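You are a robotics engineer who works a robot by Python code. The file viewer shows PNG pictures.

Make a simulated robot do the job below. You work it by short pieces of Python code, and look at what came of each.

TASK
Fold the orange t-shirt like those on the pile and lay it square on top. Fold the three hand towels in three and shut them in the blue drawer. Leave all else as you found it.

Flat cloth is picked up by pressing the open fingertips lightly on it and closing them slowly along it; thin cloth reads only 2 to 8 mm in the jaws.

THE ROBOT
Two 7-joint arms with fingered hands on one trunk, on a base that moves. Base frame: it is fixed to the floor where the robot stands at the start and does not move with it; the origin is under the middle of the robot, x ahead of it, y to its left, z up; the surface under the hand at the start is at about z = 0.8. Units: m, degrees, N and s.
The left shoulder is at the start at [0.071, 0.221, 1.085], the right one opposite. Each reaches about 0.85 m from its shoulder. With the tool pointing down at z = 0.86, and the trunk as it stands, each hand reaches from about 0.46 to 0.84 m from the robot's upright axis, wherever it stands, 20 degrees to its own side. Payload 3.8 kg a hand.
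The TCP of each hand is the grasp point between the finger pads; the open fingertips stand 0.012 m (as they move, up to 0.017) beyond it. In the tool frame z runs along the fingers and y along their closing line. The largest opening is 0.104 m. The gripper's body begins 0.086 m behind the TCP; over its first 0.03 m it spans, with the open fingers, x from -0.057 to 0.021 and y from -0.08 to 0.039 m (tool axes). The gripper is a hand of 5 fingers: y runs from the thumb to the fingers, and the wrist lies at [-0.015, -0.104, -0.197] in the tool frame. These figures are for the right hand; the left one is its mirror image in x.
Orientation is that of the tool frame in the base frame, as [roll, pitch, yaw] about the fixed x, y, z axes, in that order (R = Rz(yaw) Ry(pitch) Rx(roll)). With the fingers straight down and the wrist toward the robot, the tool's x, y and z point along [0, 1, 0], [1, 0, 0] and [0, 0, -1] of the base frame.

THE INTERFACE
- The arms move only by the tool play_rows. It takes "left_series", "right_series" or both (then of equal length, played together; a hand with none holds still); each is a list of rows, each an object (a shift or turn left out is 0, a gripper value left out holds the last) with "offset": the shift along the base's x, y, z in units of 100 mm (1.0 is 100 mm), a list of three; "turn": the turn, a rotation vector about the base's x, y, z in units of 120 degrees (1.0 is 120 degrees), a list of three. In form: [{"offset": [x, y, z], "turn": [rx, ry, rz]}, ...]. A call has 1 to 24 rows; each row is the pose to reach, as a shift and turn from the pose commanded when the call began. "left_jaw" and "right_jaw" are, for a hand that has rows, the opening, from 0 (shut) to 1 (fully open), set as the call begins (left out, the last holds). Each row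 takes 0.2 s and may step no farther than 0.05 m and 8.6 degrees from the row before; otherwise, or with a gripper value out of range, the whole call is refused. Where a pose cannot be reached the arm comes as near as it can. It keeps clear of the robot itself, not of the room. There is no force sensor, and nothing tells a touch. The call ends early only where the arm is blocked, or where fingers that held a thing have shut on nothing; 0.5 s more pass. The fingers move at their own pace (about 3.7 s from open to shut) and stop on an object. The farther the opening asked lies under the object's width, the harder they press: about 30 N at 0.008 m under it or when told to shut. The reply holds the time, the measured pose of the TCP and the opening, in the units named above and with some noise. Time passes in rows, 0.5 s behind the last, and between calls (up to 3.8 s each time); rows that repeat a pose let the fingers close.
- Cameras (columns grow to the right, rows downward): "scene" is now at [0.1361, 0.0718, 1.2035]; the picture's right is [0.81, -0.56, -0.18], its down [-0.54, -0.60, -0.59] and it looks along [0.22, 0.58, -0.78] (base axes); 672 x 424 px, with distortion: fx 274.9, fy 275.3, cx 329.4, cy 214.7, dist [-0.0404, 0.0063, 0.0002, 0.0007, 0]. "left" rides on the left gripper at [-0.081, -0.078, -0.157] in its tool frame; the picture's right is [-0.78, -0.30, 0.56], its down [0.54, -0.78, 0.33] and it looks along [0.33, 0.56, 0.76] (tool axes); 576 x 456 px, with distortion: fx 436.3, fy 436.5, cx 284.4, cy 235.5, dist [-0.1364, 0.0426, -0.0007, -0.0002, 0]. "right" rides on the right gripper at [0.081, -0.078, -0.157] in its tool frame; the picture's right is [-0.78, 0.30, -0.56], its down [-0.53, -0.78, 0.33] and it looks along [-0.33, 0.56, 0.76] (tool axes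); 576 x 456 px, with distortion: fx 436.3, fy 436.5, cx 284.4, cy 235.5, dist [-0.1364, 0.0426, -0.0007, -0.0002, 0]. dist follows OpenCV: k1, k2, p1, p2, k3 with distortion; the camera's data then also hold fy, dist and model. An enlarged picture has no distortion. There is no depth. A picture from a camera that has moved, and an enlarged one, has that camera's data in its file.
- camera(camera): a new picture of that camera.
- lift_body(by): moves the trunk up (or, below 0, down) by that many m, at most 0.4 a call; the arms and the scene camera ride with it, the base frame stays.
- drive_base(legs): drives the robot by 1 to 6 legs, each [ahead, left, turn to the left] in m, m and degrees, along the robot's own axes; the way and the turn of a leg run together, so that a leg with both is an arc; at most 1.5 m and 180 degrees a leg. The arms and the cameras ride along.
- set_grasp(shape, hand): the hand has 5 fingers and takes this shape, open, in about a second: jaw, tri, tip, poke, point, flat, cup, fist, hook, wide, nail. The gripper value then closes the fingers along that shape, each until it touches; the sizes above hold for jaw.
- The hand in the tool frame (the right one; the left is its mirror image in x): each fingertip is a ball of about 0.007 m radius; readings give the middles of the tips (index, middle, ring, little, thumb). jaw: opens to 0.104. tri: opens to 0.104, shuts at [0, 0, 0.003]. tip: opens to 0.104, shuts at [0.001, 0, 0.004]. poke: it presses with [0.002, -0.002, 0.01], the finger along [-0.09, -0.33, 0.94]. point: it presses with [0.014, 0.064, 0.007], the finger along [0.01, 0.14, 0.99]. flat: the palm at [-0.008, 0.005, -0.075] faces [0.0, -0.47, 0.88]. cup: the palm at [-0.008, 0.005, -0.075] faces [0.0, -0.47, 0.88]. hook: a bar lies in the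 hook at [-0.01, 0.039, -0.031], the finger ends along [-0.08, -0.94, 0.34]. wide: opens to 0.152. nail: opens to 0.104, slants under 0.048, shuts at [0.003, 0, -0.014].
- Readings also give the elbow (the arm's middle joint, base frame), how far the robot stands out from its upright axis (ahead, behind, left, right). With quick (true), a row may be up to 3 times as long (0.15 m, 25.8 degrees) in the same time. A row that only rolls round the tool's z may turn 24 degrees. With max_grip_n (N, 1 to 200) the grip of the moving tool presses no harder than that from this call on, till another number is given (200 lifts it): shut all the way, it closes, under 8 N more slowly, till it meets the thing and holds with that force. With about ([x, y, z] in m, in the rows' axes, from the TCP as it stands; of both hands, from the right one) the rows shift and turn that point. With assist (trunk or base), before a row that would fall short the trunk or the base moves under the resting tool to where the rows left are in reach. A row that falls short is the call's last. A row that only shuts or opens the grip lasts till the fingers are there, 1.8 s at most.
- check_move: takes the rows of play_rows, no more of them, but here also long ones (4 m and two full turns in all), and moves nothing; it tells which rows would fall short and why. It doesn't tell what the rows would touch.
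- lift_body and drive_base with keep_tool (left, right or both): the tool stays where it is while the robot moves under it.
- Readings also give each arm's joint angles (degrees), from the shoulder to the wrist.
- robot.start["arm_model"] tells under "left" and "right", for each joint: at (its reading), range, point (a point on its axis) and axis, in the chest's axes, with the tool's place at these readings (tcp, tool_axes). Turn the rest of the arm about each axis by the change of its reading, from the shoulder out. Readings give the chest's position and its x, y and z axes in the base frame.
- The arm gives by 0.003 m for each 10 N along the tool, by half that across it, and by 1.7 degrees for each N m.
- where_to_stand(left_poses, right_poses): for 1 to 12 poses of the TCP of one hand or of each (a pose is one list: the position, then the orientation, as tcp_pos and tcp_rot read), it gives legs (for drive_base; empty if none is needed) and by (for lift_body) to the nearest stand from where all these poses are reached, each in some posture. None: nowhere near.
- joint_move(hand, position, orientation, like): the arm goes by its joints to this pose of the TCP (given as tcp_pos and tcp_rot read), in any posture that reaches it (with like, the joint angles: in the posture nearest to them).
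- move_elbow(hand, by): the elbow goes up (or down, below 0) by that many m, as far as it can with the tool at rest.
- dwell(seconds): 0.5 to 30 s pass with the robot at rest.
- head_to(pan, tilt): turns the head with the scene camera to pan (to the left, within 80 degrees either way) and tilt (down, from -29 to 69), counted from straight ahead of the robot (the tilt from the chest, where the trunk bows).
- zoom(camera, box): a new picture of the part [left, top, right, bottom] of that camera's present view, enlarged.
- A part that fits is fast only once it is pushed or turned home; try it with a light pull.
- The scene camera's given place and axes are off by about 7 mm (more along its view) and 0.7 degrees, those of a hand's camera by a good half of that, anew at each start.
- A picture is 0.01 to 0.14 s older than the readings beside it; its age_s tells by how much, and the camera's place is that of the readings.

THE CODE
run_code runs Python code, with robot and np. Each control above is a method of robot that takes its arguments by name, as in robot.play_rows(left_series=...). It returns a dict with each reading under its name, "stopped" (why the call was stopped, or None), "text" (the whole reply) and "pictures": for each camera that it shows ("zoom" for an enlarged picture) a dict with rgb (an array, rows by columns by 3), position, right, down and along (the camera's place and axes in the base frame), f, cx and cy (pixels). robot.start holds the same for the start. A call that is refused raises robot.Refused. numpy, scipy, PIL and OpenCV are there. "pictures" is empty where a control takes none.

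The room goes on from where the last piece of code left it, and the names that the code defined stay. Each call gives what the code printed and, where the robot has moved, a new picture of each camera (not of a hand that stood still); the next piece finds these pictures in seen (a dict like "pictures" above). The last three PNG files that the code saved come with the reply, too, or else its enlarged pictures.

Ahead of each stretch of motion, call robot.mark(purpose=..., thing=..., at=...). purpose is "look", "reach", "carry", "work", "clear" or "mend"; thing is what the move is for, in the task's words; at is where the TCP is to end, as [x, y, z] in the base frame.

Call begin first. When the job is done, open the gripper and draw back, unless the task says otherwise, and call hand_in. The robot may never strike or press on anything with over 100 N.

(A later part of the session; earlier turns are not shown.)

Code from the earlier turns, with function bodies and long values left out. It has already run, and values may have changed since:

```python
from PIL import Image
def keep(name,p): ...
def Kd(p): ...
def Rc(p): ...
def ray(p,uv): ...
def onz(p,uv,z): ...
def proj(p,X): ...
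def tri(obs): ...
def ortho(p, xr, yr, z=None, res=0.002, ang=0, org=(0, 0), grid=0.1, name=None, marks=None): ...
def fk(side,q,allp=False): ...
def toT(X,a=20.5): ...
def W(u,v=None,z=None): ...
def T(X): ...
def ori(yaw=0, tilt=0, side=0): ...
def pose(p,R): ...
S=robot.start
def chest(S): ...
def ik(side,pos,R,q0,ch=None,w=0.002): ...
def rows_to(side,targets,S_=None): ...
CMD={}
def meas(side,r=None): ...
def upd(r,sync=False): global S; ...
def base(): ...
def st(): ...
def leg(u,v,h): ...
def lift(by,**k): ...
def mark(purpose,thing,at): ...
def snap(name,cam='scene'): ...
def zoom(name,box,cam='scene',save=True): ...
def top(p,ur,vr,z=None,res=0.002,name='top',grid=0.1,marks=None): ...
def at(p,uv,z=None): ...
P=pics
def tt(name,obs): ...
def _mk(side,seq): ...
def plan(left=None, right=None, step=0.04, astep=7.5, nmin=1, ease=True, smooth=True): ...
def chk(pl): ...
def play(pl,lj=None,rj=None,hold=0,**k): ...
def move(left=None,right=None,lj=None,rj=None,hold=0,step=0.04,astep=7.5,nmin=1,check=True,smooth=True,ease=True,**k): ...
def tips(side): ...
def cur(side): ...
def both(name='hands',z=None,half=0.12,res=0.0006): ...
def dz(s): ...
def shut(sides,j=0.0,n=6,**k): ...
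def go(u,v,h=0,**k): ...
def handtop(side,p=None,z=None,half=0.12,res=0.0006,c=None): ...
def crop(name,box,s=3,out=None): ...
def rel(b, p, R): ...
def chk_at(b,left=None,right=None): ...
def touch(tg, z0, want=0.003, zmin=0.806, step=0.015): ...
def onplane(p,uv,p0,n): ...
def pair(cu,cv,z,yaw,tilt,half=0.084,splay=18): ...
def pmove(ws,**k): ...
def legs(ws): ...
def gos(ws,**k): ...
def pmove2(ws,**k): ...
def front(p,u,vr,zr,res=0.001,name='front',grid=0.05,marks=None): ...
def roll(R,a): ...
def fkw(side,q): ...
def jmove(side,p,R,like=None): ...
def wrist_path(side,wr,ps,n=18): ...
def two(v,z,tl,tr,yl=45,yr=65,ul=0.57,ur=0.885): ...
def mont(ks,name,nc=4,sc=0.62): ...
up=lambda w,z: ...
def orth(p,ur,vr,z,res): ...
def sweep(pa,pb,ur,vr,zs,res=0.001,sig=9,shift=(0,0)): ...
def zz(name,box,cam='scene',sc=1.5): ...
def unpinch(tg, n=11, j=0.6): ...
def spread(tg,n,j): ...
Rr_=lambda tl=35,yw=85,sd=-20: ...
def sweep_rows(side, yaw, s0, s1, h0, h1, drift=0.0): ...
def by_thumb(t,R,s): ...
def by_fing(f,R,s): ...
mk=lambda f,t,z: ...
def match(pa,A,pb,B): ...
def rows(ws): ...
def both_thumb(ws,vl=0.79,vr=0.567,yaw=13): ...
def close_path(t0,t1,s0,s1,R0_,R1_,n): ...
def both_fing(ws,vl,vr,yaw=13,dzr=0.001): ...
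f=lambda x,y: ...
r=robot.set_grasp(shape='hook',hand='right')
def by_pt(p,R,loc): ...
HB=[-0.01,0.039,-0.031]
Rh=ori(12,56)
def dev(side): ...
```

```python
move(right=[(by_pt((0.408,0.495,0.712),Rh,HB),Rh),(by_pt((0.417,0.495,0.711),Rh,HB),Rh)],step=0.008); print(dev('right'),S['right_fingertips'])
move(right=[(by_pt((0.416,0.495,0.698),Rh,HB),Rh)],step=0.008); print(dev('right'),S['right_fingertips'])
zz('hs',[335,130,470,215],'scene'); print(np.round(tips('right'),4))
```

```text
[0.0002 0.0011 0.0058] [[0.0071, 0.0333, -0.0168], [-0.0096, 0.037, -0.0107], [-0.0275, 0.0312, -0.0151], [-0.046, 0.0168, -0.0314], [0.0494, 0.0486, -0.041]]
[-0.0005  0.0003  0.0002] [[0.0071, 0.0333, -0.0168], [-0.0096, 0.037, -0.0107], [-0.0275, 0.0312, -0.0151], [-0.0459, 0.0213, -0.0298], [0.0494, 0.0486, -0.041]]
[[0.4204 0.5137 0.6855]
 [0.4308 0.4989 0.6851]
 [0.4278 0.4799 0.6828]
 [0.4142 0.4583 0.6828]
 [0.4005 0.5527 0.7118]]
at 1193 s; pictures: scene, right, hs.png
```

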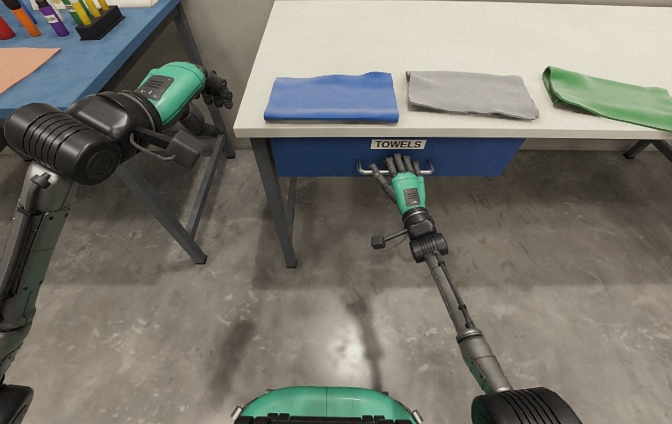

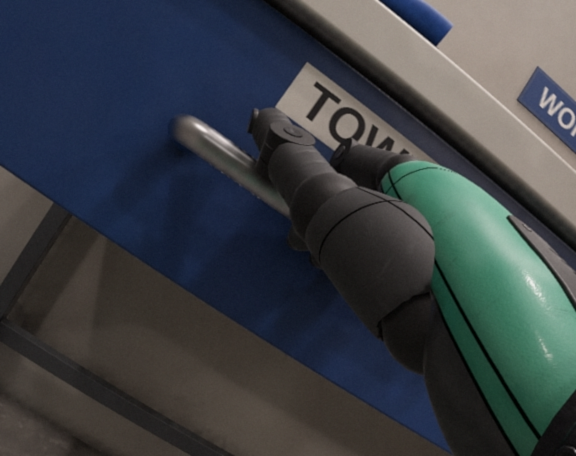

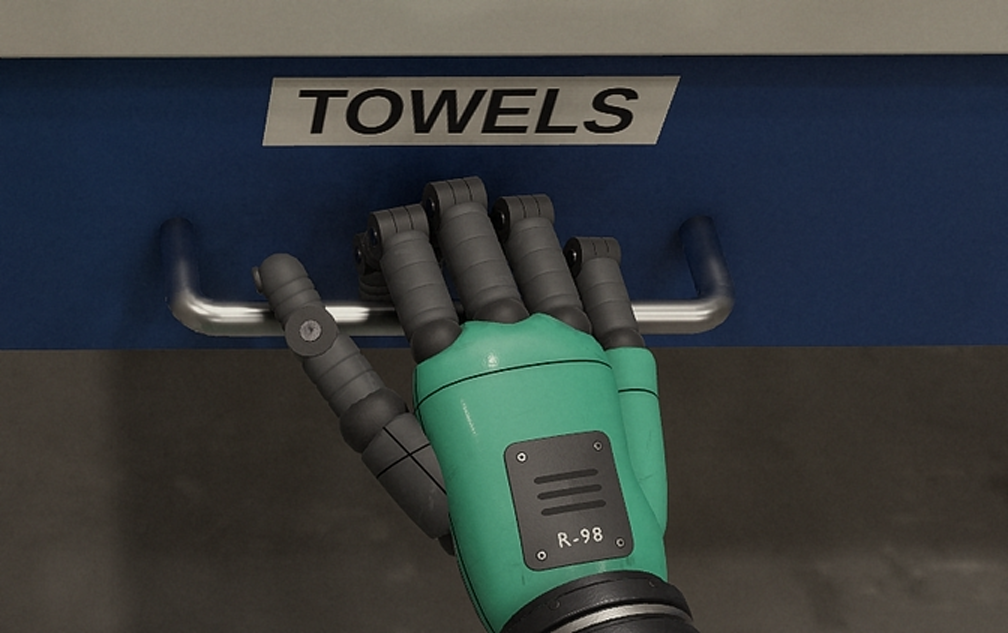

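```python
mark('work','blue drawer',(0.10,0.505,0.645))
move(right=[(by_pt((0.37,0.495,0.695),Rh,HB),Rh)],step=0.012); print(dev('right'),S['right_fingertips'])
zz('hs',[250,120,540,230],'scene')
```

```text
[0.0035 0.0004 0.0004] [[0.0071, 0.0333, -0.0168], [-0.0096, 0.037, -0.0107], [-0.0275, 0.0312, -0.0151], [-0.0474, 0.0221, -0.0313], [0.0494, 0.0486, -0.041]]
at 1194 s; pictures: scene, right, hs.png
```

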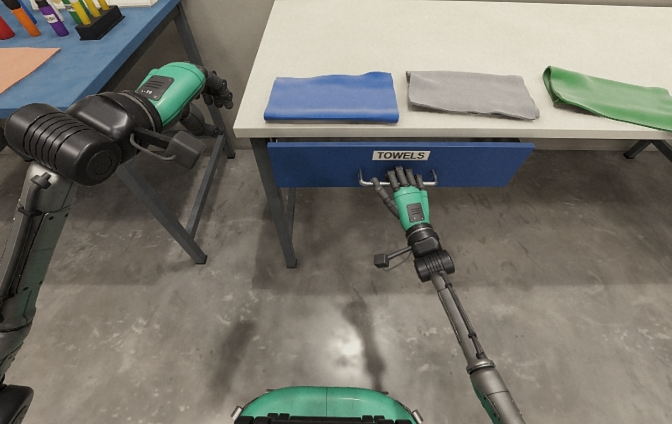

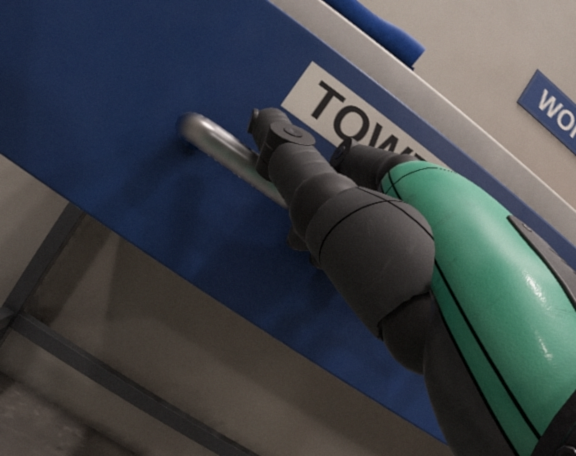

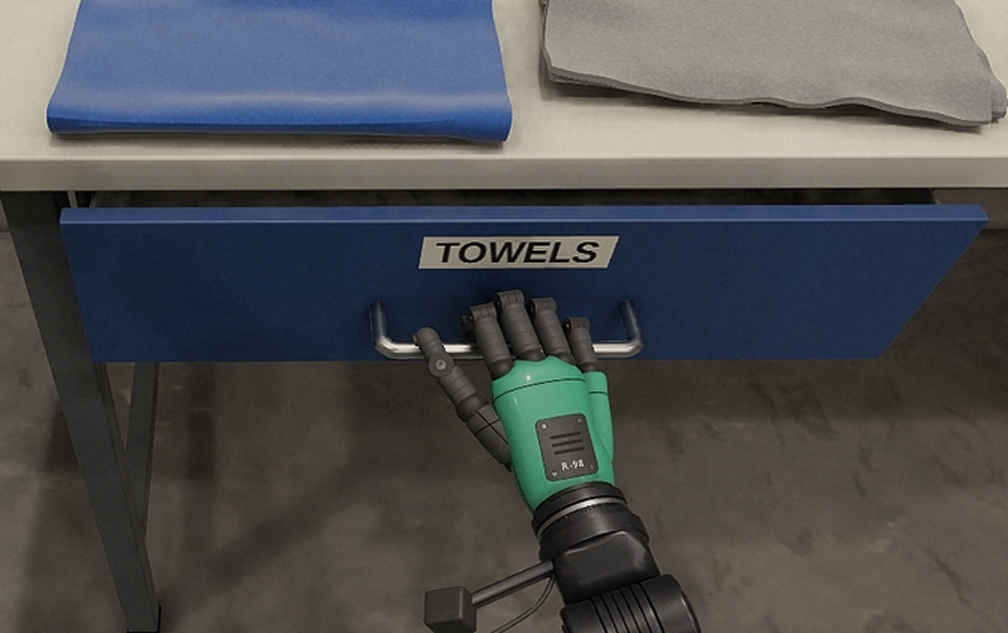

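```python
move(right=[(by_pt((0.19,0.495,0.695),Rh,HB),Rh)],step=0.025); print(dev('right'))
zz('hs',[230,110,600,300],'scene'); st()
```

```text
[ 0.0028 -0.0011 -0.0003]
t 1195.9 base [-0.26  0.65  0.2 ] trunk [-0.154, 0.302] chest [-0.221  0.655  1.076] pitch 13.7
  left [0.3004 0.8298 0.9198] cmd [0.3  0.83 0.92] rot [145.1   0.1  97.1] w 0.0259 q [23.2, 34.7, -8.4, 134.3, 20.8, -61.3, 22.1] elb [-0.12  1.04  0.83]
  right [0.1945 0.5045 0.645 ] cmd [0.1917 0.5056 0.6453] rot [124.8  -0.3 122.9] w 0.0396 q [-19.5, 4.1, -4.0, 104.4, -18.3, 22.5, 18.9] elb [-0.32  0.42  0.81]
at 1196 s; pictures: scene, right, hs.png
```

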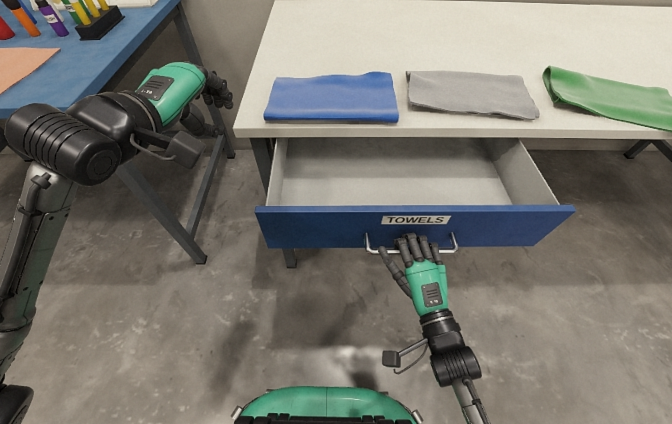

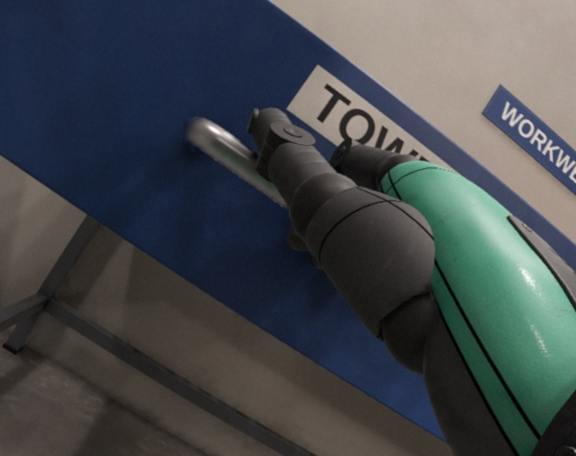

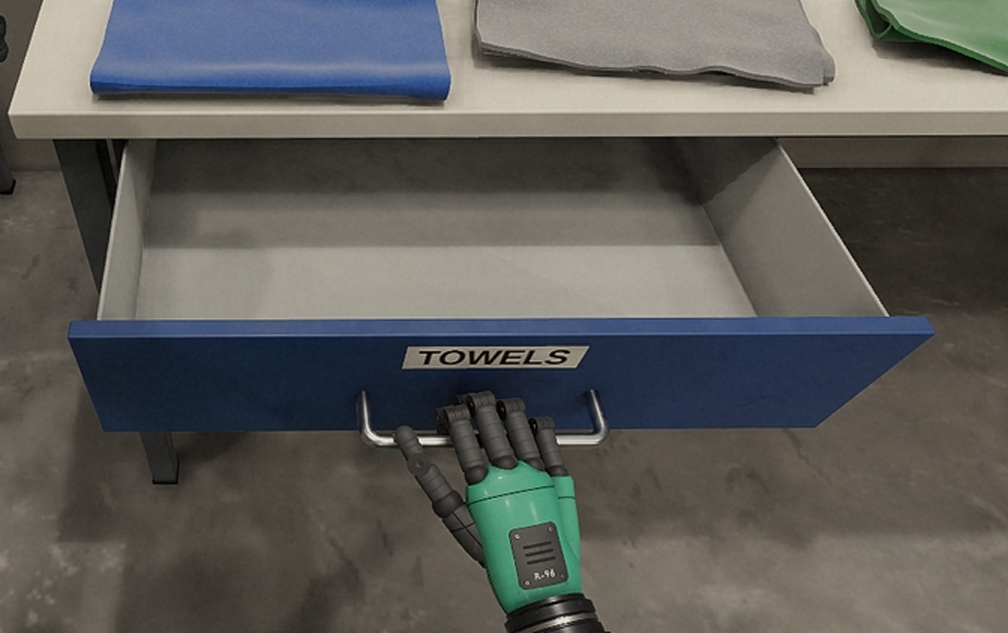

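```python
for u in (0.14,0.118,0.097,0.078):
    move(right=[(by_pt((u,0.494,0.695),Rh,HB),Rh)],step=0.016); d=dev('right'); print(u,d)
    if d[0]>0.0075:
        move(right=[(by_pt((u+d[0],0.494,0.695),Rh,HB),Rh)],step=0.016); break
p=zoom('dr',[220,110,630,370],'scene',True); st()
```

```text
0.14 [ 0.0034 -0.0004 -0.0003]
0.118 [ 0.0032 -0.0007 -0.0003]
0.097 [ 0.0037 -0.0005 -0.0002]
Traceback (most recent call last):
  File "code346", line 2, in <module>
    move(right=[(by_pt((u,0.494,0.695),Rh,HB),Rh)],step=0.016); d=dev('right'); print(u,d)
    ~~~~^^^^^^^^^^^^^^^^^^^^^^^^^^^^^^^^^^^^^^^^^^^^^^^^^^^^^^
  File "code12", line 63, in move
    if 'short' in c: raise RuntimeError(c)
                     ^^^^^^^^^^^^^^^^^^^^^
RuntimeError: right hand would fall short: row 2 (row 2: the arm would meet the robot's body; short by 0.008 m and 0.0 degrees; the last pose is in reach with the trunk moved by -0.1 m; with assist the robot looks for a place from which the rows are in reach)
at 1199 s; pictures: scene, right
```

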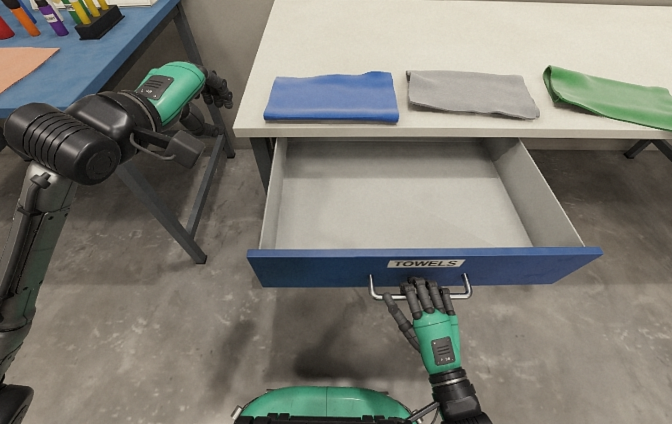

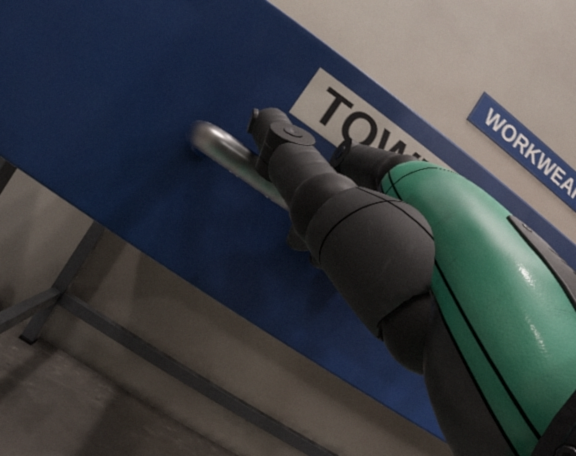

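```python
p=zoom('dr',[230,115,620,330],'scene',False); Image.fromarray(p['rgb']).resize((1344,844),Image.LANCZOS).save('dr.png'); st()
```

```text
t 1198.9 base [-0.26  0.65  0.2 ] trunk [-0.154, 0.302] chest [-0.221  0.655  1.076] pitch 13.8
  left [0.3005 0.8299 0.9197] cmd [0.3  0.83 0.92] rot [145.1   0.1  97.1] w 0.0259 q [23.3, 34.7, -8.4, 134.3, 20.8, -61.4, 22.1] elb [-0.11  1.04  0.83]
  right [0.1024 0.5041 0.6451] cmd [0.0987 0.5046 0.6453] rot [124.7  -0.5 123. ] w 0.04 q [-35.4, 5.0, -4.1, 110.9, -11.9, 31.3, 11.0] elb [-0.38  0.41  0.85]
at 1199 s; pictures: dr.png
```

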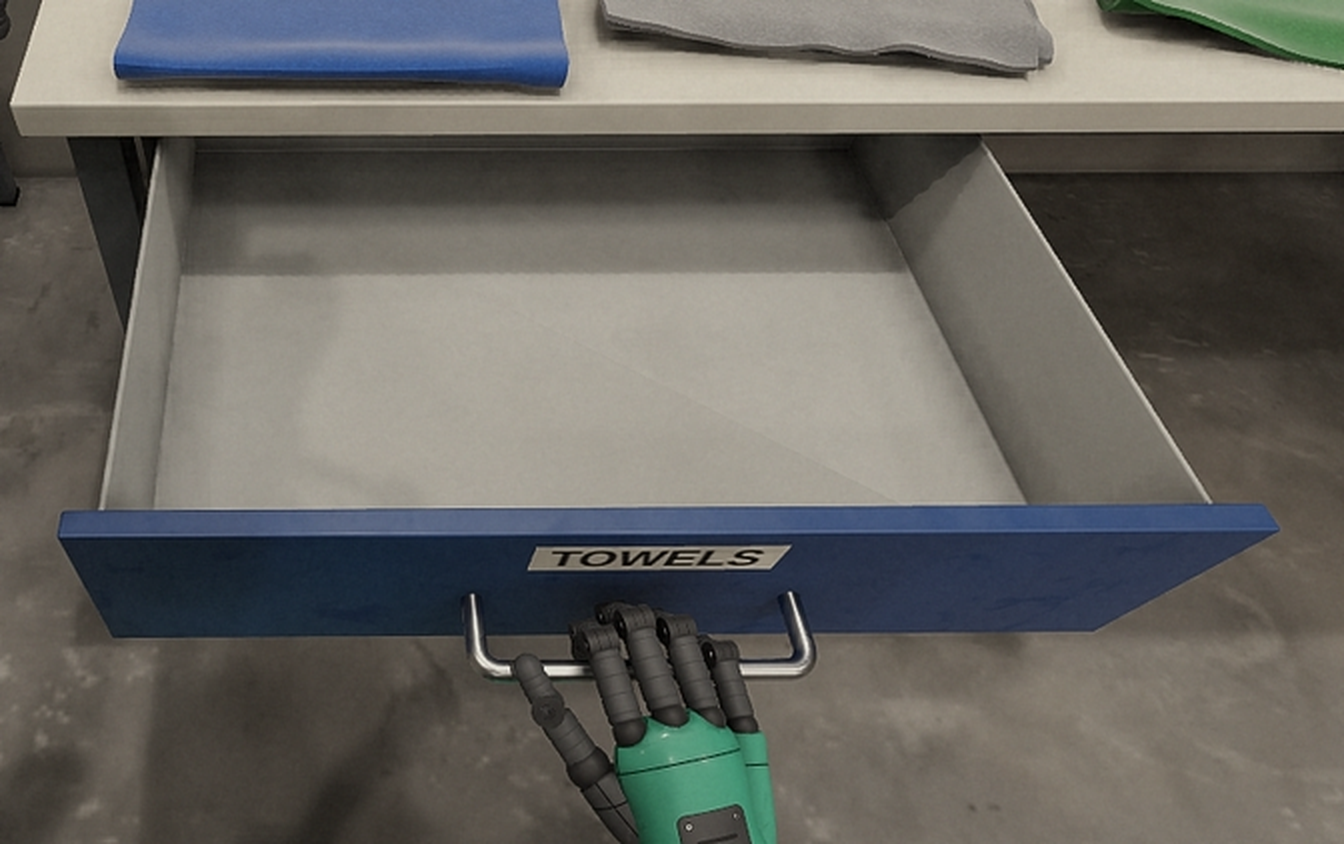

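```python
p=P['dr']; h=lambda L:[(x/2,y/2) for x,y in L]
print('front top',at(p,h([(58,538),(1279,529),(65,511),(1262,504)]),0.765).round(3).tolist())
for z in (0.74,0.75,0.76): print('side top',z,at(p,h([(103,505),(158,140),(1210,500),(985,140)]),z).round(3).tolist())
for z in (0.62,0.635,0.65): print('floor',z,at(p,h([(155,505),(196,150),(1027,500),(852,147),(500,273)]),z).round(3).tolist())
print('edge',at(p,h([(12,103),(1300,100)]),0.80).round(3).tolist())
print('packets',at(p,h([(116,78),(567,85),(605,25),(1040,68)]),0.808).round(3).tolist())
```

```text
front top [[0.124, 0.792, 0.765], [0.13, 0.184, 0.765], [0.139, 0.791, 0.765], [0.144, 0.185, 0.765]]
side top 0.74 [[0.156, 0.78, 0.74], [0.449, 0.782, 0.74], [0.159, 0.183, 0.74], [0.449, 0.189, 0.74]]
side top 0.75 [[0.15, 0.777, 0.75], [0.437, 0.779, 0.75], [0.154, 0.194, 0.75], [0.437, 0.199, 0.75]]
side top 0.76 [[0.145, 0.774, 0.76], [0.425, 0.776, 0.76], [0.148, 0.205, 0.76], [0.425, 0.21, 0.76]]
floor 0.62 [[0.218, 0.778, 0.62], [0.577, 0.781, 0.62], [0.222, 0.18, 0.62], [0.582, 0.186, 0.62], [0.429, 0.521, 0.62]]
floor 0.635 [[0.21, 0.775, 0.635], [0.56, 0.777, 0.635], [0.214, 0.193, 0.635], [0.564, 0.198, 0.635], [0.416, 0.524, 0.635]]
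floor 0.65 [[0.202, 0.771, 0.65], [0.543, 0.774, 0.65], [0.206, 0.205, 0.65], [0.547, 0.211, 0.65], [0.402, 0.528, 0.65]]
edge [[0.413, 0.862, 0.8], [0.416, 0.034, 0.8]]
packets [[0.428, 0.796, 0.808], [0.421, 0.507, 0.808], [0.485, 0.472, 0.808], [0.438, 0.197, 0.808]]
at 1199 s; pictures: none, as the robot has not moved
```

```python
mark('clear','blue drawer',(0.25,0.52,0.88))
Rr=[(by_pt((0.104,0.494,0.70),Rh,HB),Rh),(by_pt((0.104,0.494,0.74),Rh,HB),Rh),(by_pt((0.10,0.49,0.82),ori(14,48),HB),ori(14,48)),((0.25,0.52,0.88),ori(13,38))]
print(chk(plan(right=Rr,step=0.025))[:300])
move(right=Rr[:2],step=0.012); print(dev('right'))
move(right=Rr[2:],step=0.035)
r=robot.set_grasp(shape='jaw',hand='right'); upd(r); st()
```

```text
right hand would fall short: row 7, 8, 9, 10, 11, 12, 13, 14, 15, 16 (row 7: joint 4 at its end (1 is at the shoulder); short by 0.006 m and 1.0 degrees; another posture of the arm reaches the last pose; with assist the robot looks for a place from which the rows are in reach)
[-0.0012  0.0001  0.0002]
Traceback (most recent call last):
  File "code349", line 5, in <module>
    move(right=Rr[2:],step=0.035)
    ~~~~^^^^^^^^^^^^^^^^^^^^^^^^^
  File "code12", line 63, in move
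    if 'short' in c: raise RuntimeError(c)
                     ^^^^^^^^^^^^^^^^^^^^^
RuntimeError: right hand would fall short: row 4, 5, 6, 7, 8, 9, 10 (row 4: joint 4 at its end (1 is at the shoulder); short by 0.019 m and 1.0 degrees; another posture of the arm reaches the last pose; with assist the robot looks for a place from which the rows are in reach)
at 1200 s; pictures: scene, right
```

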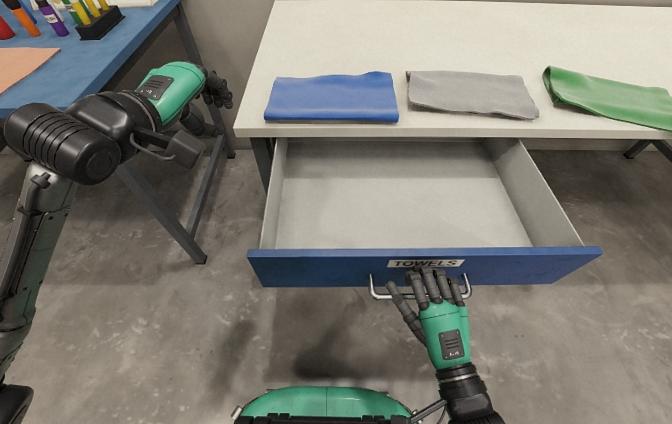

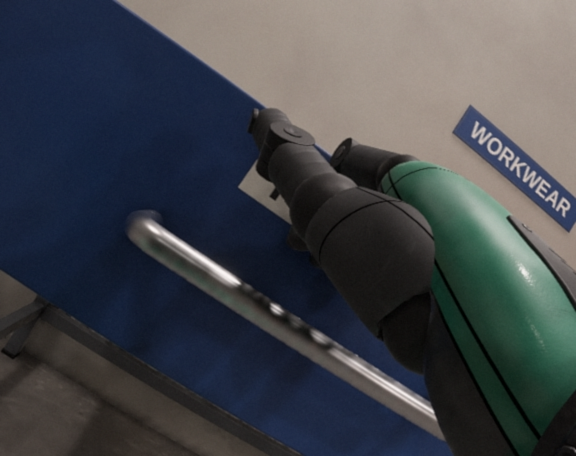

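```python
lift(0.08); st()
mark('reach','blue hand towel',(0.42,0.54,0.80))
Rr=[((0.19,0.52,0.815),ori(13,50)),((0.29,0.535,0.85),ori(13,42))]
print(chk(plan(right=Rr))[:300])
```

```text
t 1201.7 base [-0.26  0.65  0.2 ] trunk [-0.234, 0.222] chest [-0.253  0.655  1.162] pitch 7.5
  left [0.3004 0.8302 0.9986] cmd [0.3004 0.8302 0.9986] rot [145.1   0.2  97.5] w 0.0259 q [20.6, 31.7, -10.6, 127.5, 19.8, -58.9, 19.6] elb [-0.13  1.03  0.92]
  right [0.105  0.5052 0.7689] cmd [0.105  0.5052 0.7689] rot [124.1  -0.1 122.1] w 0.04 q [-38.7, 8.5, -6.3, 116.3, -2.8, 23.5, 4.0] elb [-0.4   0.39  0.94]
every row is in reach
at 1202 s; pictures: scene, right, left
```

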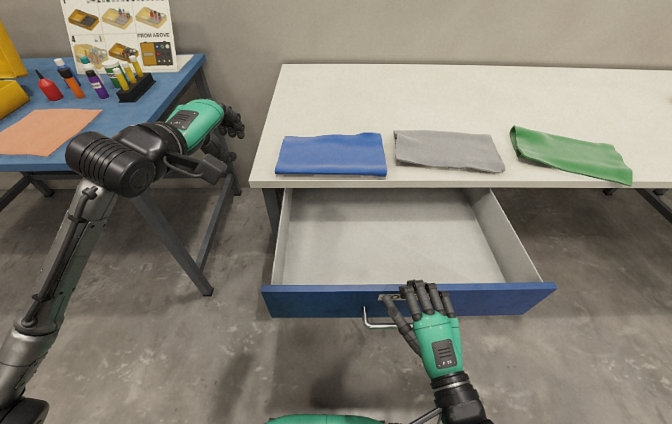

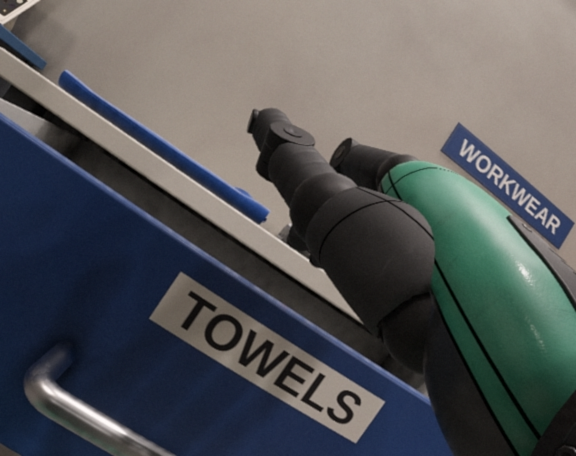

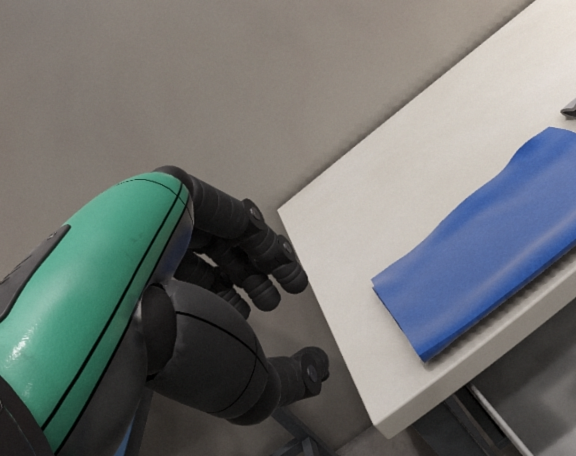

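```python
move(left=[((0.29,0.815,0.93),ori(-13,35)),((0.28,0.797,0.87),ori(-13,33))],right=[((0.18,0.53,0.825),ori(13,48)),((0.28,0.575,0.87),ori(13,33))],lj=0.7)
r=robot.set_grasp(shape='jaw',hand='right'); upd(r)
go(-0.19,0.62,0)
s=0.088
L,Rr=both_fing([(0.455,0.862,32)],0.757,0.549)
move(left=L,right=Rr,lj=0.7,rj=0.7,step=0.025)
st(); print(np.round(tips('left'),3)[[0,4]],np.round(tips('right'),3)[[0,4]])
both(z=0.806,half=0.11,res=0.0004)
```

```text
t 1207.5 base [-0.191  0.628  0.   ] trunk [-0.234, 0.222] chest [-0.183  0.625  1.162] pitch 7.4
  left [0.4165 0.7652 0.8421] cmd [0.4166 0.7659 0.8421] rot [147.8  -0.3  97.2] w 0.0742 q [17.5, 22.2, -20.0, 104.5, 7.3, -38.0, 18.2] elb [-0.07  0.95  0.89]
  right [0.4163 0.5401 0.8432] cmd [0.4166 0.5401 0.8431] rot [148.2  -0.1 123.4] w 0.0727 q [19.1, 13.3, -23.1, 102.8, -1.3, -41.1, 19.4] elb [-0.06  0.35  0.88]
[[0.453 0.751 0.862]
 [0.381 0.774 0.817]] [[0.452 0.555 0.862]
 [0.382 0.532 0.818]]
at 1208 s; pictures: scene, right, left, hands.png
```

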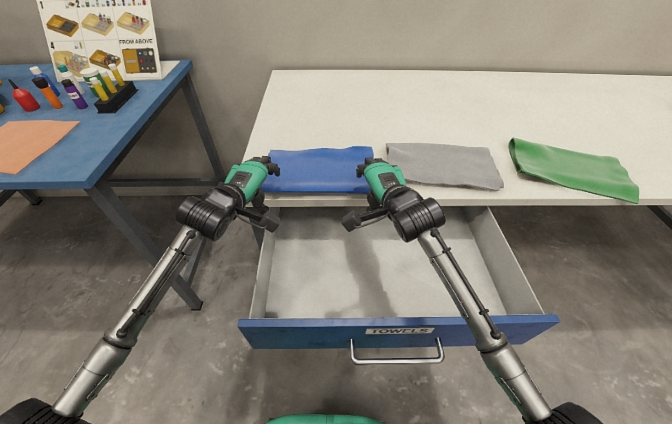

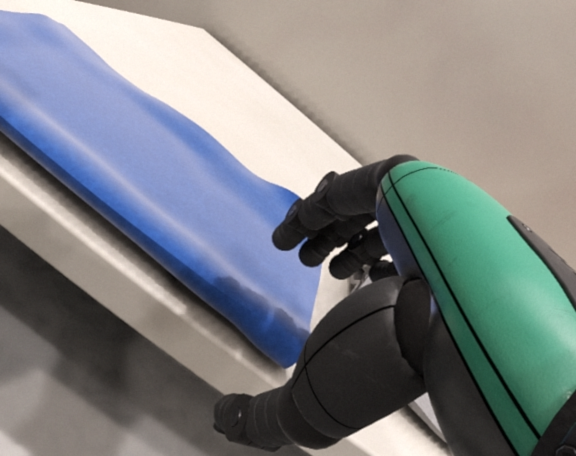

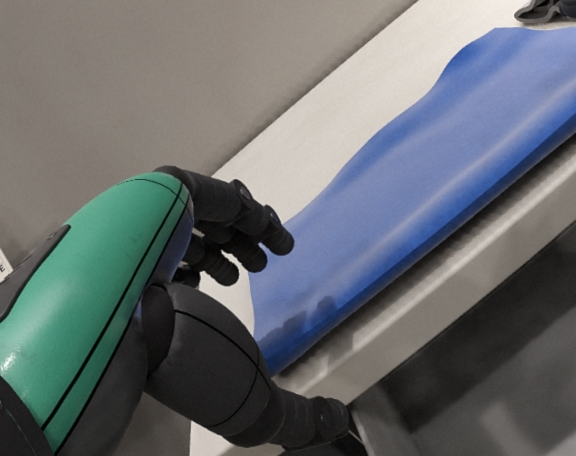

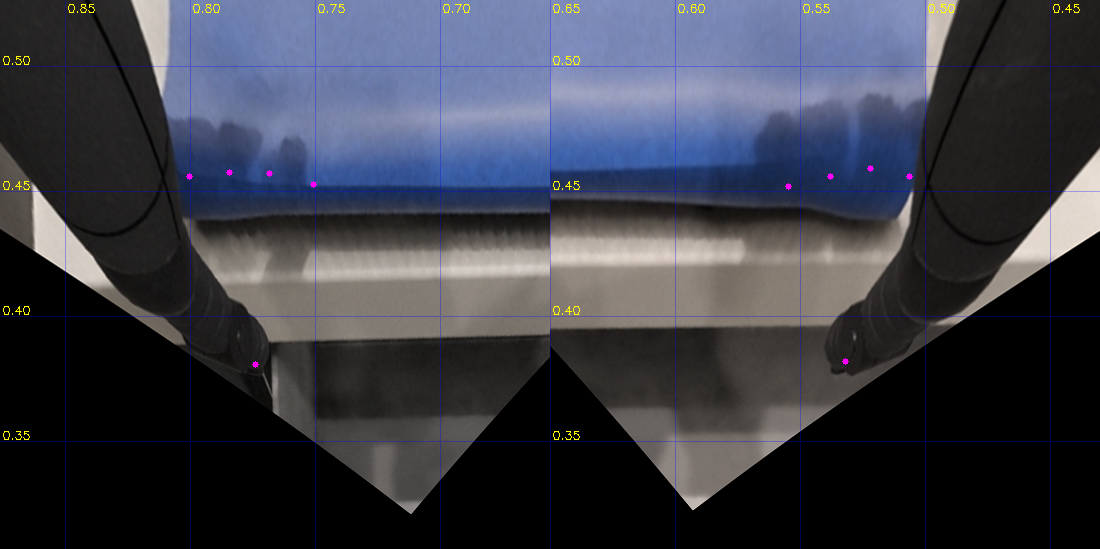

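```python
L,Rr=both_fing([(0.477,0.835,32),(0.479,0.8155,32)],0.757,0.549); move(left=L,right=Rr,step=0.014); print(dev('left'),dev('right'))
if min(dz('left'),dz('right'))<0.0015:
    L,Rr=both_fing([(0.479,0.8125,32)],0.757,0.549); move(left=L,right=Rr,step=0.014); print(dev('left'),dev('right'))
zf=float(np.mean([tips('left')[1][2],tips('right')[1][2]]))-0.003; print(zf)
L,Rr=both_fing([(0.428,zf,34)],0.757,0.549,dzr=0.0005); move(left=L,right=Rr,step=0.012); print(dev('left'),dev('right'))
print(np.round(tips('left'),3)[[0,1,4]],np.round(tips('right'),3)[[0,1,4]])
p=zoom('s2',[235,130,415,245],'scene',True)
```

```text
[ 0.0001 -0.0001  0.0014] [-0.0002  0.      0.0027]
[ 0.     -0.0003  0.0027] [-0.0002  0.0002  0.0045]
0.8142586280506351
[ 0.0001 -0.0007  0.0015] [ 0.001  -0.0003  0.0032]
[[0.425 0.75  0.814]
 [0.43  0.767 0.815]
 [0.356 0.773 0.768]] [[0.426 0.554 0.817]
 [0.429 0.538 0.819]
 [0.358 0.532 0.77 ]]
at 1211 s; pictures: scene, right, left, s2.png
```

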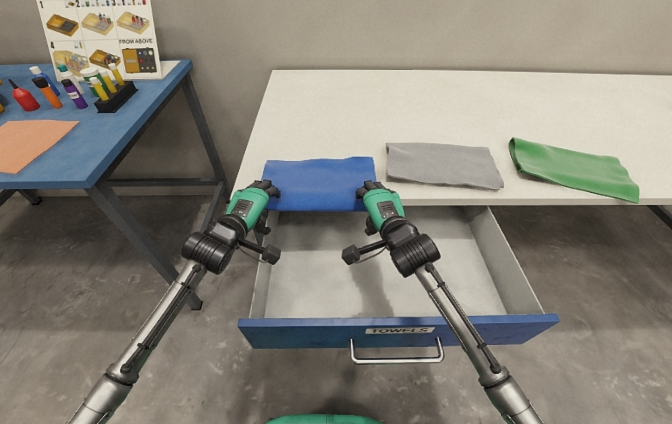

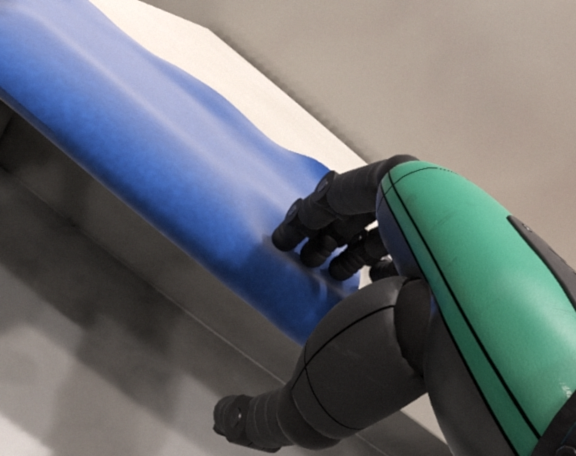

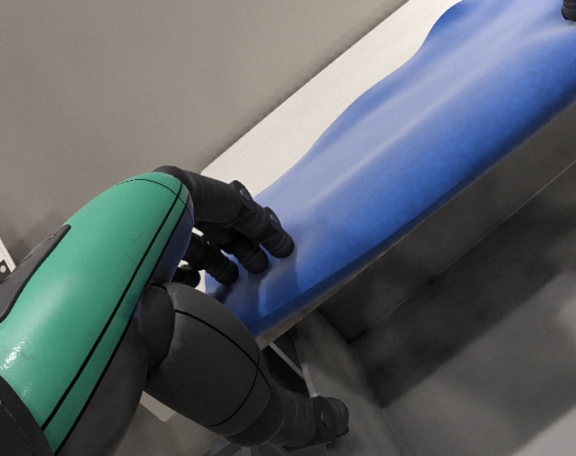

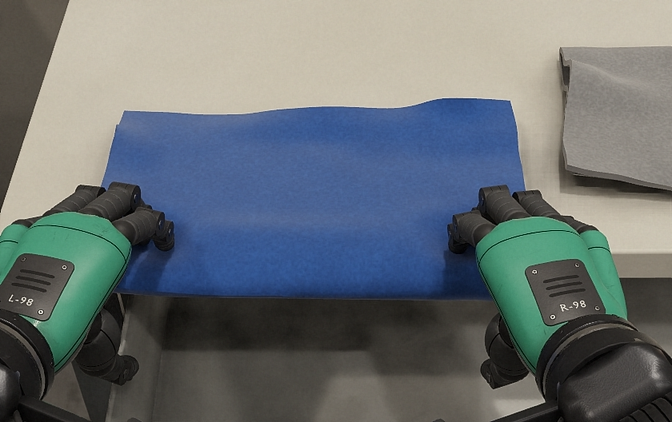

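```python
snap('l1','left'); snap('r1','right')
match(P['l1'],[(330,305),(420,228)],P['s2'],[(125,293),(300,296),(490,298)])
match(P['r1'],[(250,297),(150,218)],P['s2'],[(125,293),(300,296),(490,298)])
print(at(P['s2'],[(130,112),(300,108),(500,100)],0.82).round(3))
```

```text
(330, 305) [0.396 0.75  0.783] [0.0002, 0.0002]
(420, 228) [0.388 0.698 0.79 ] [0.0002, 0.0002]
(250, 297) [0.372 0.559 0.805] [0.0, 0.0]
(150, 218) [0.374 0.608 0.804] [0.0002, 0.0002]
[[0.54  0.785 0.82 ]
 [0.544 0.661 0.82 ]
 [0.553 0.514 0.82 ]]
at 1211 s; pictures: none, as the robot has not moved
```

```python
def edge_close(side,v,yaw,f0,f1,zf,t0=34,t1=48,s0=0.088,s1=0.022,n=12,n1=4):
    out=[]
    for i in range(1,n+1):
        a=i/n; t=t0+(t1-t0)*min(1,i/n1); sx=s0+(s1-s0)*a; R=ori(yaw,t)
        b=max(0,(i-n1)/(n-n1))
        out.append((W(by_fing((f0+(f1-f0)*b,v,zf+0.004*b),R,sx)),R))
    return out+[out[-1]]*2
pl={'left':edge_close('left',0.757,-13,0.428,0.419,0.8145),'right':edge_close('right',0.549,13,0.428,0.421,0.816)}
play(pl,lj=0.0,rj=0.0)
print(S['left_gripper_width'],S['right_gripper_width'],dev('left'),dev('right'))
a=zoom('a',[170,200,450,421],'left',False); b=zoom('b',[126,200,406,421],'right',False); Image.fromarray(np.hstack([a['rgb'],b['rgb']])).save('tips.png')
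```

```text
0.0011 0.0 [-0.0007 -0.0007  0.0012] [-0.0008 -0.0004  0.001 ]
at 1215 s; pictures: scene, right, left, tips.png
```

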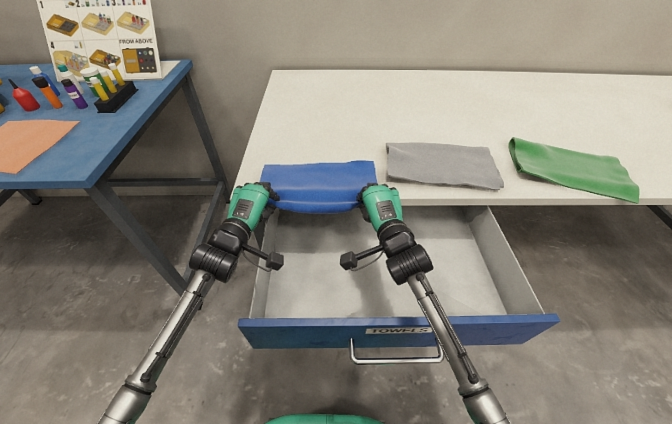

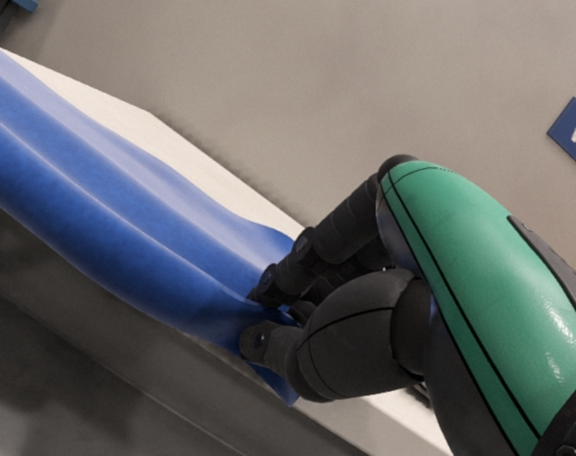

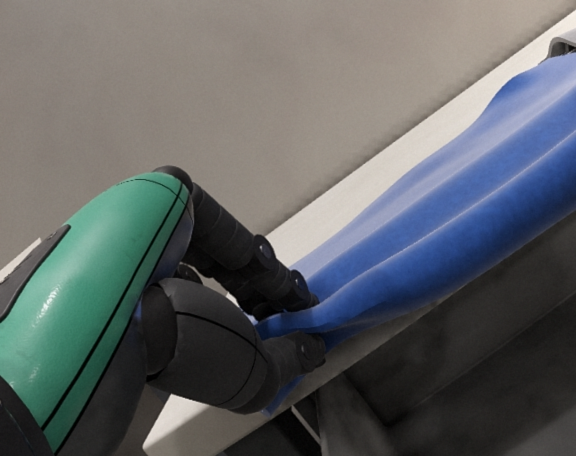

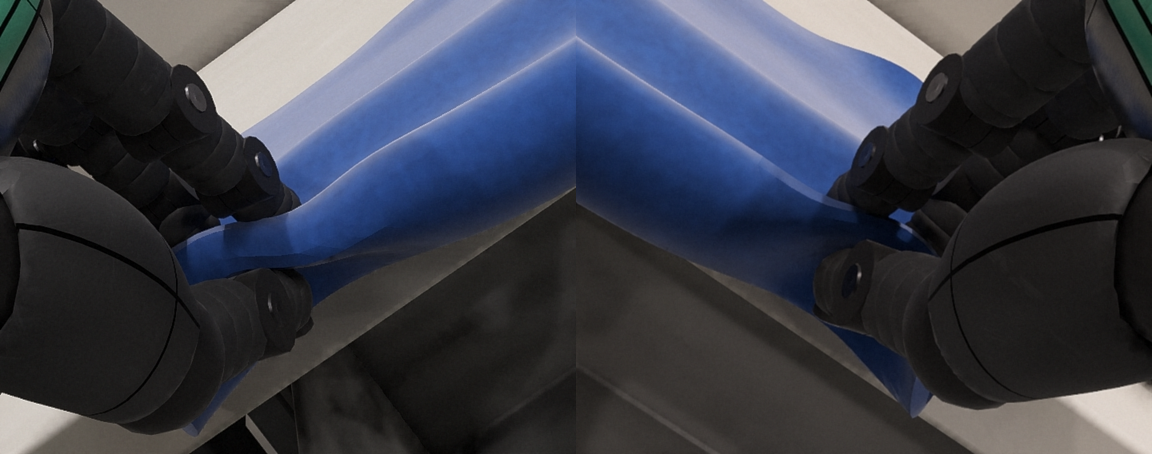

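```python
print(np.round(tips('left'),3)[[0,1,4]],np.round(tips('right'),3)[[0,1,4]])
zz('s2',[235,145,405,230],'scene')
for sd,bx in (('left',[200,230,440,440]),('right',[140,230,380,440])):
    a=zoom('z'+sd,bx,sd,False); im=np.clip(a['rgb'].astype(float)**0.7*6.0,0,255).astype(np.uint8); Image.fromarray(im).resize((864,681),Image.LANCZOS).save('z'+sd+'.png')
```

```text
[[0.412 0.751 0.814]
 [0.417 0.768 0.815]
 [0.4   0.762 0.798]] [[0.416 0.554 0.816]
 [0.419 0.537 0.815]
 [0.402 0.545 0.801]]
at 1215 s; pictures: s2.png, zleft.png, zright.png
```

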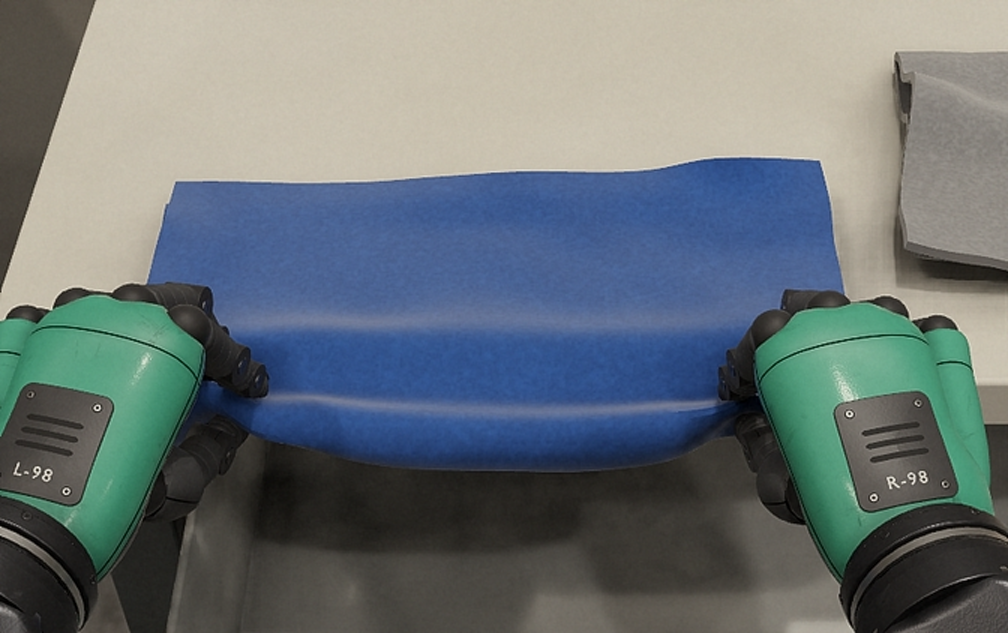

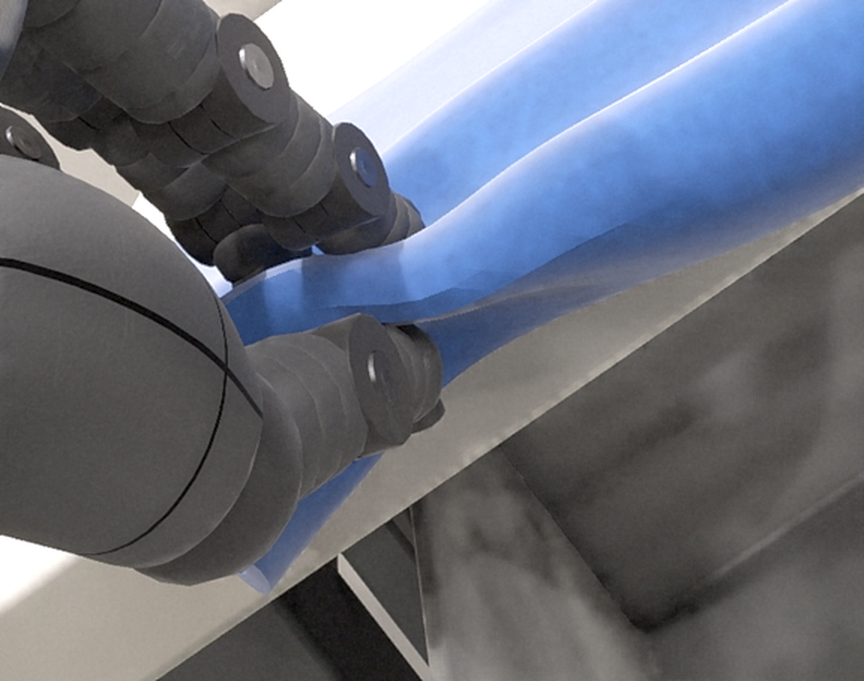

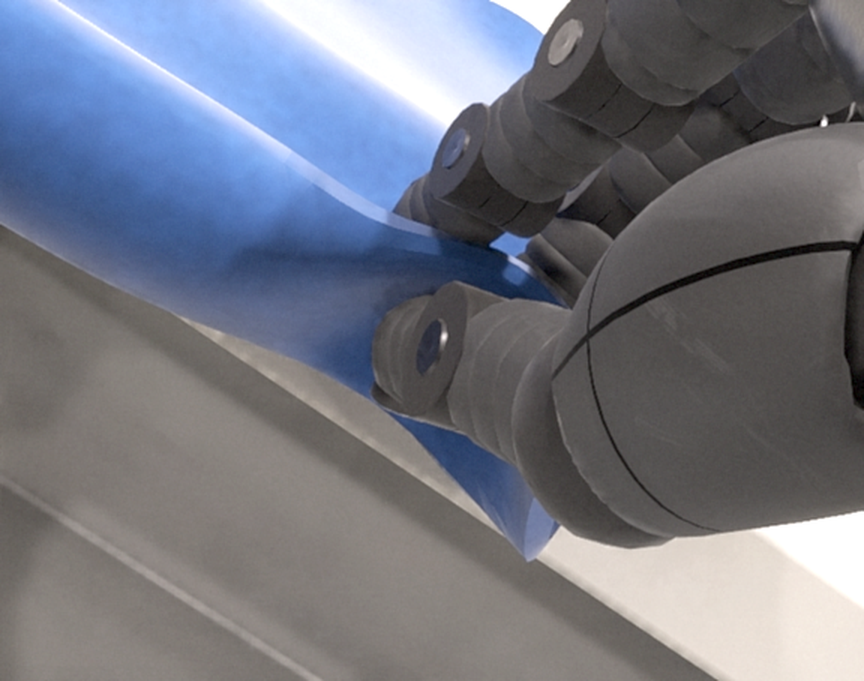

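```python
mark('mend','blue hand towel',(0.42,0.73,0.80))
def path_rows(keys,yaw,n):
    # keys: (a, thumb u, v, z, spacing, tilt)
    K=np.array(keys,float); out=[]
    for i in range(1,n+1):
        u,v,z,sx,t=[np.interp(i/n,K[:,0],K[:,k]) for k in range(1,6)]
        R=ori(yaw,t); out.append((W(by_thumb((u,v,z),R,sx)),R))
    return out
pl={'left':path_rows([(0,0.402,0.761,0.80,0.018,48),(0.35,0.378,0.762,0.795,0.046,49),(1,0.362,0.744,0.757,0.098,53)],-13,14),
    'right':path_rows([(0,0.404,0.545,0.802,0.018,48),(0.35,0.38,0.543,0.797,0.046,49),(1,0.364,0.53,0.758,0.098,53)],13,14)}
print(chk(pl)[:200]); play(pl,lj=0.8,rj=0.8)
st(); print(np.round(tips('left'),3)[[0,1,4]],np.round(tips('right'),3)[[0,1,4]])
p=zoom('s2',[235,130,415,245],'scene',True); snap('l1','left'); snap('r1','right')
```

```text
every row is in reach
t 1218.3 base [-0.191  0.628  0.   ] trunk [-0.234, 0.222] chest [-0.183  0.625  1.162] pitch 7.5
  left [0.3885 0.7375 0.7975] cmd [0.3884 0.7379 0.7979] rot [127.4  -0.2  97.1] w 0.0824 q [1.8, 6.8, -12.4, 96.9, -9.6, -0.2, 14.7] elb [-0.14  0.87  0.86]
  right [0.3909 0.5354 0.7984] cmd [0.3904 0.5361 0.7989] rot [127.1   0.1 123.5] w 0.0817 q [2.6, 2.9, -13.2, 95.5, -23.6, -0.2, 25.1] elb [-0.14  0.4   0.86]
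[[0.418 0.723 0.833]
 [0.423 0.741 0.834]
 [0.362 0.744 0.756]] [[0.422 0.549 0.835]
 [0.426 0.533 0.835]
 [0.364 0.529 0.756]]
at 1218 s; pictures: scene, right, left, s2.png
```

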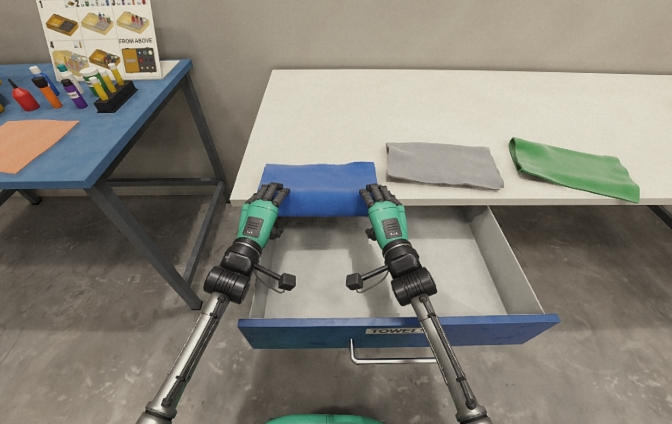

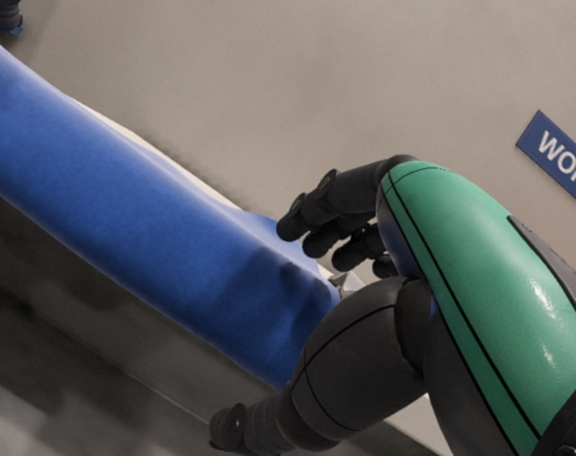

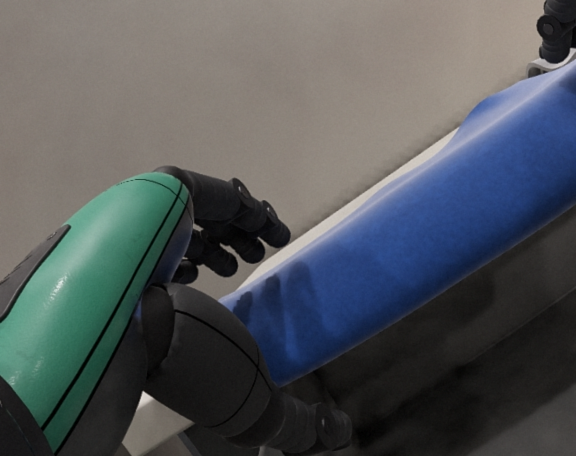

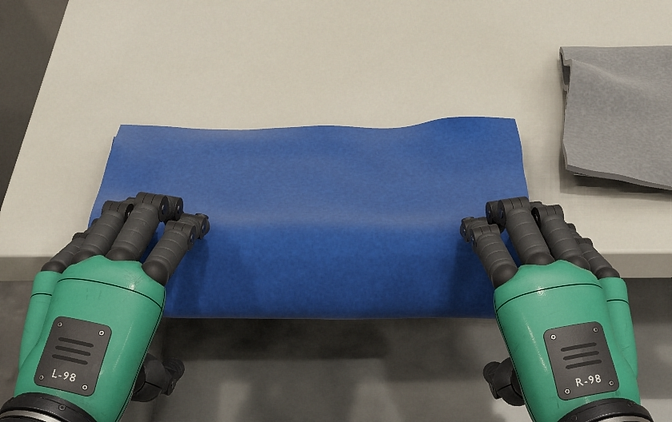

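```python
match(P['l1'],[(300,377),(350,349),(450,287)],P['s2'],[(160,317),(300,319),(500,317)])
match(P['r1'],[(270,385),(200,335),(100,270)],P['s2'],[(160,317),(300,319),(500,317)])
print(at(P['s2'],[(120,125),(300,128),(515,119)],0.82).round(3), at(P['s2'],[(20,255),(660,252)],0.80).round(3))
print(T(P['l1']['position']).round(3))
```

```text
(300, 377) [0.384 0.748 0.772] [0.0001, 0.0001]
(350, 349) [0.385 0.723 0.771] [0.0001, 0.0001]
(450, 287) [0.386 0.673 0.769] [0.0001, 0.0001]
(270, 385) [0.383 0.524 0.773] [0.0011, 0.0011]
(200, 335) [0.381 0.56  0.775] [0.0001, 0.0001]
(100, 270) [0.381 0.609 0.774] [0.0001, 0.0001]
[[0.525 0.79  0.82 ]
 [0.521 0.661 0.82 ]
 [0.531 0.505 0.82 ]] [[0.415 0.844 0.8  ]
 [0.416 0.419 0.8  ]]
[0.203 0.698 0.831]
at 1218 s; pictures: none, as the robot has not moved
```

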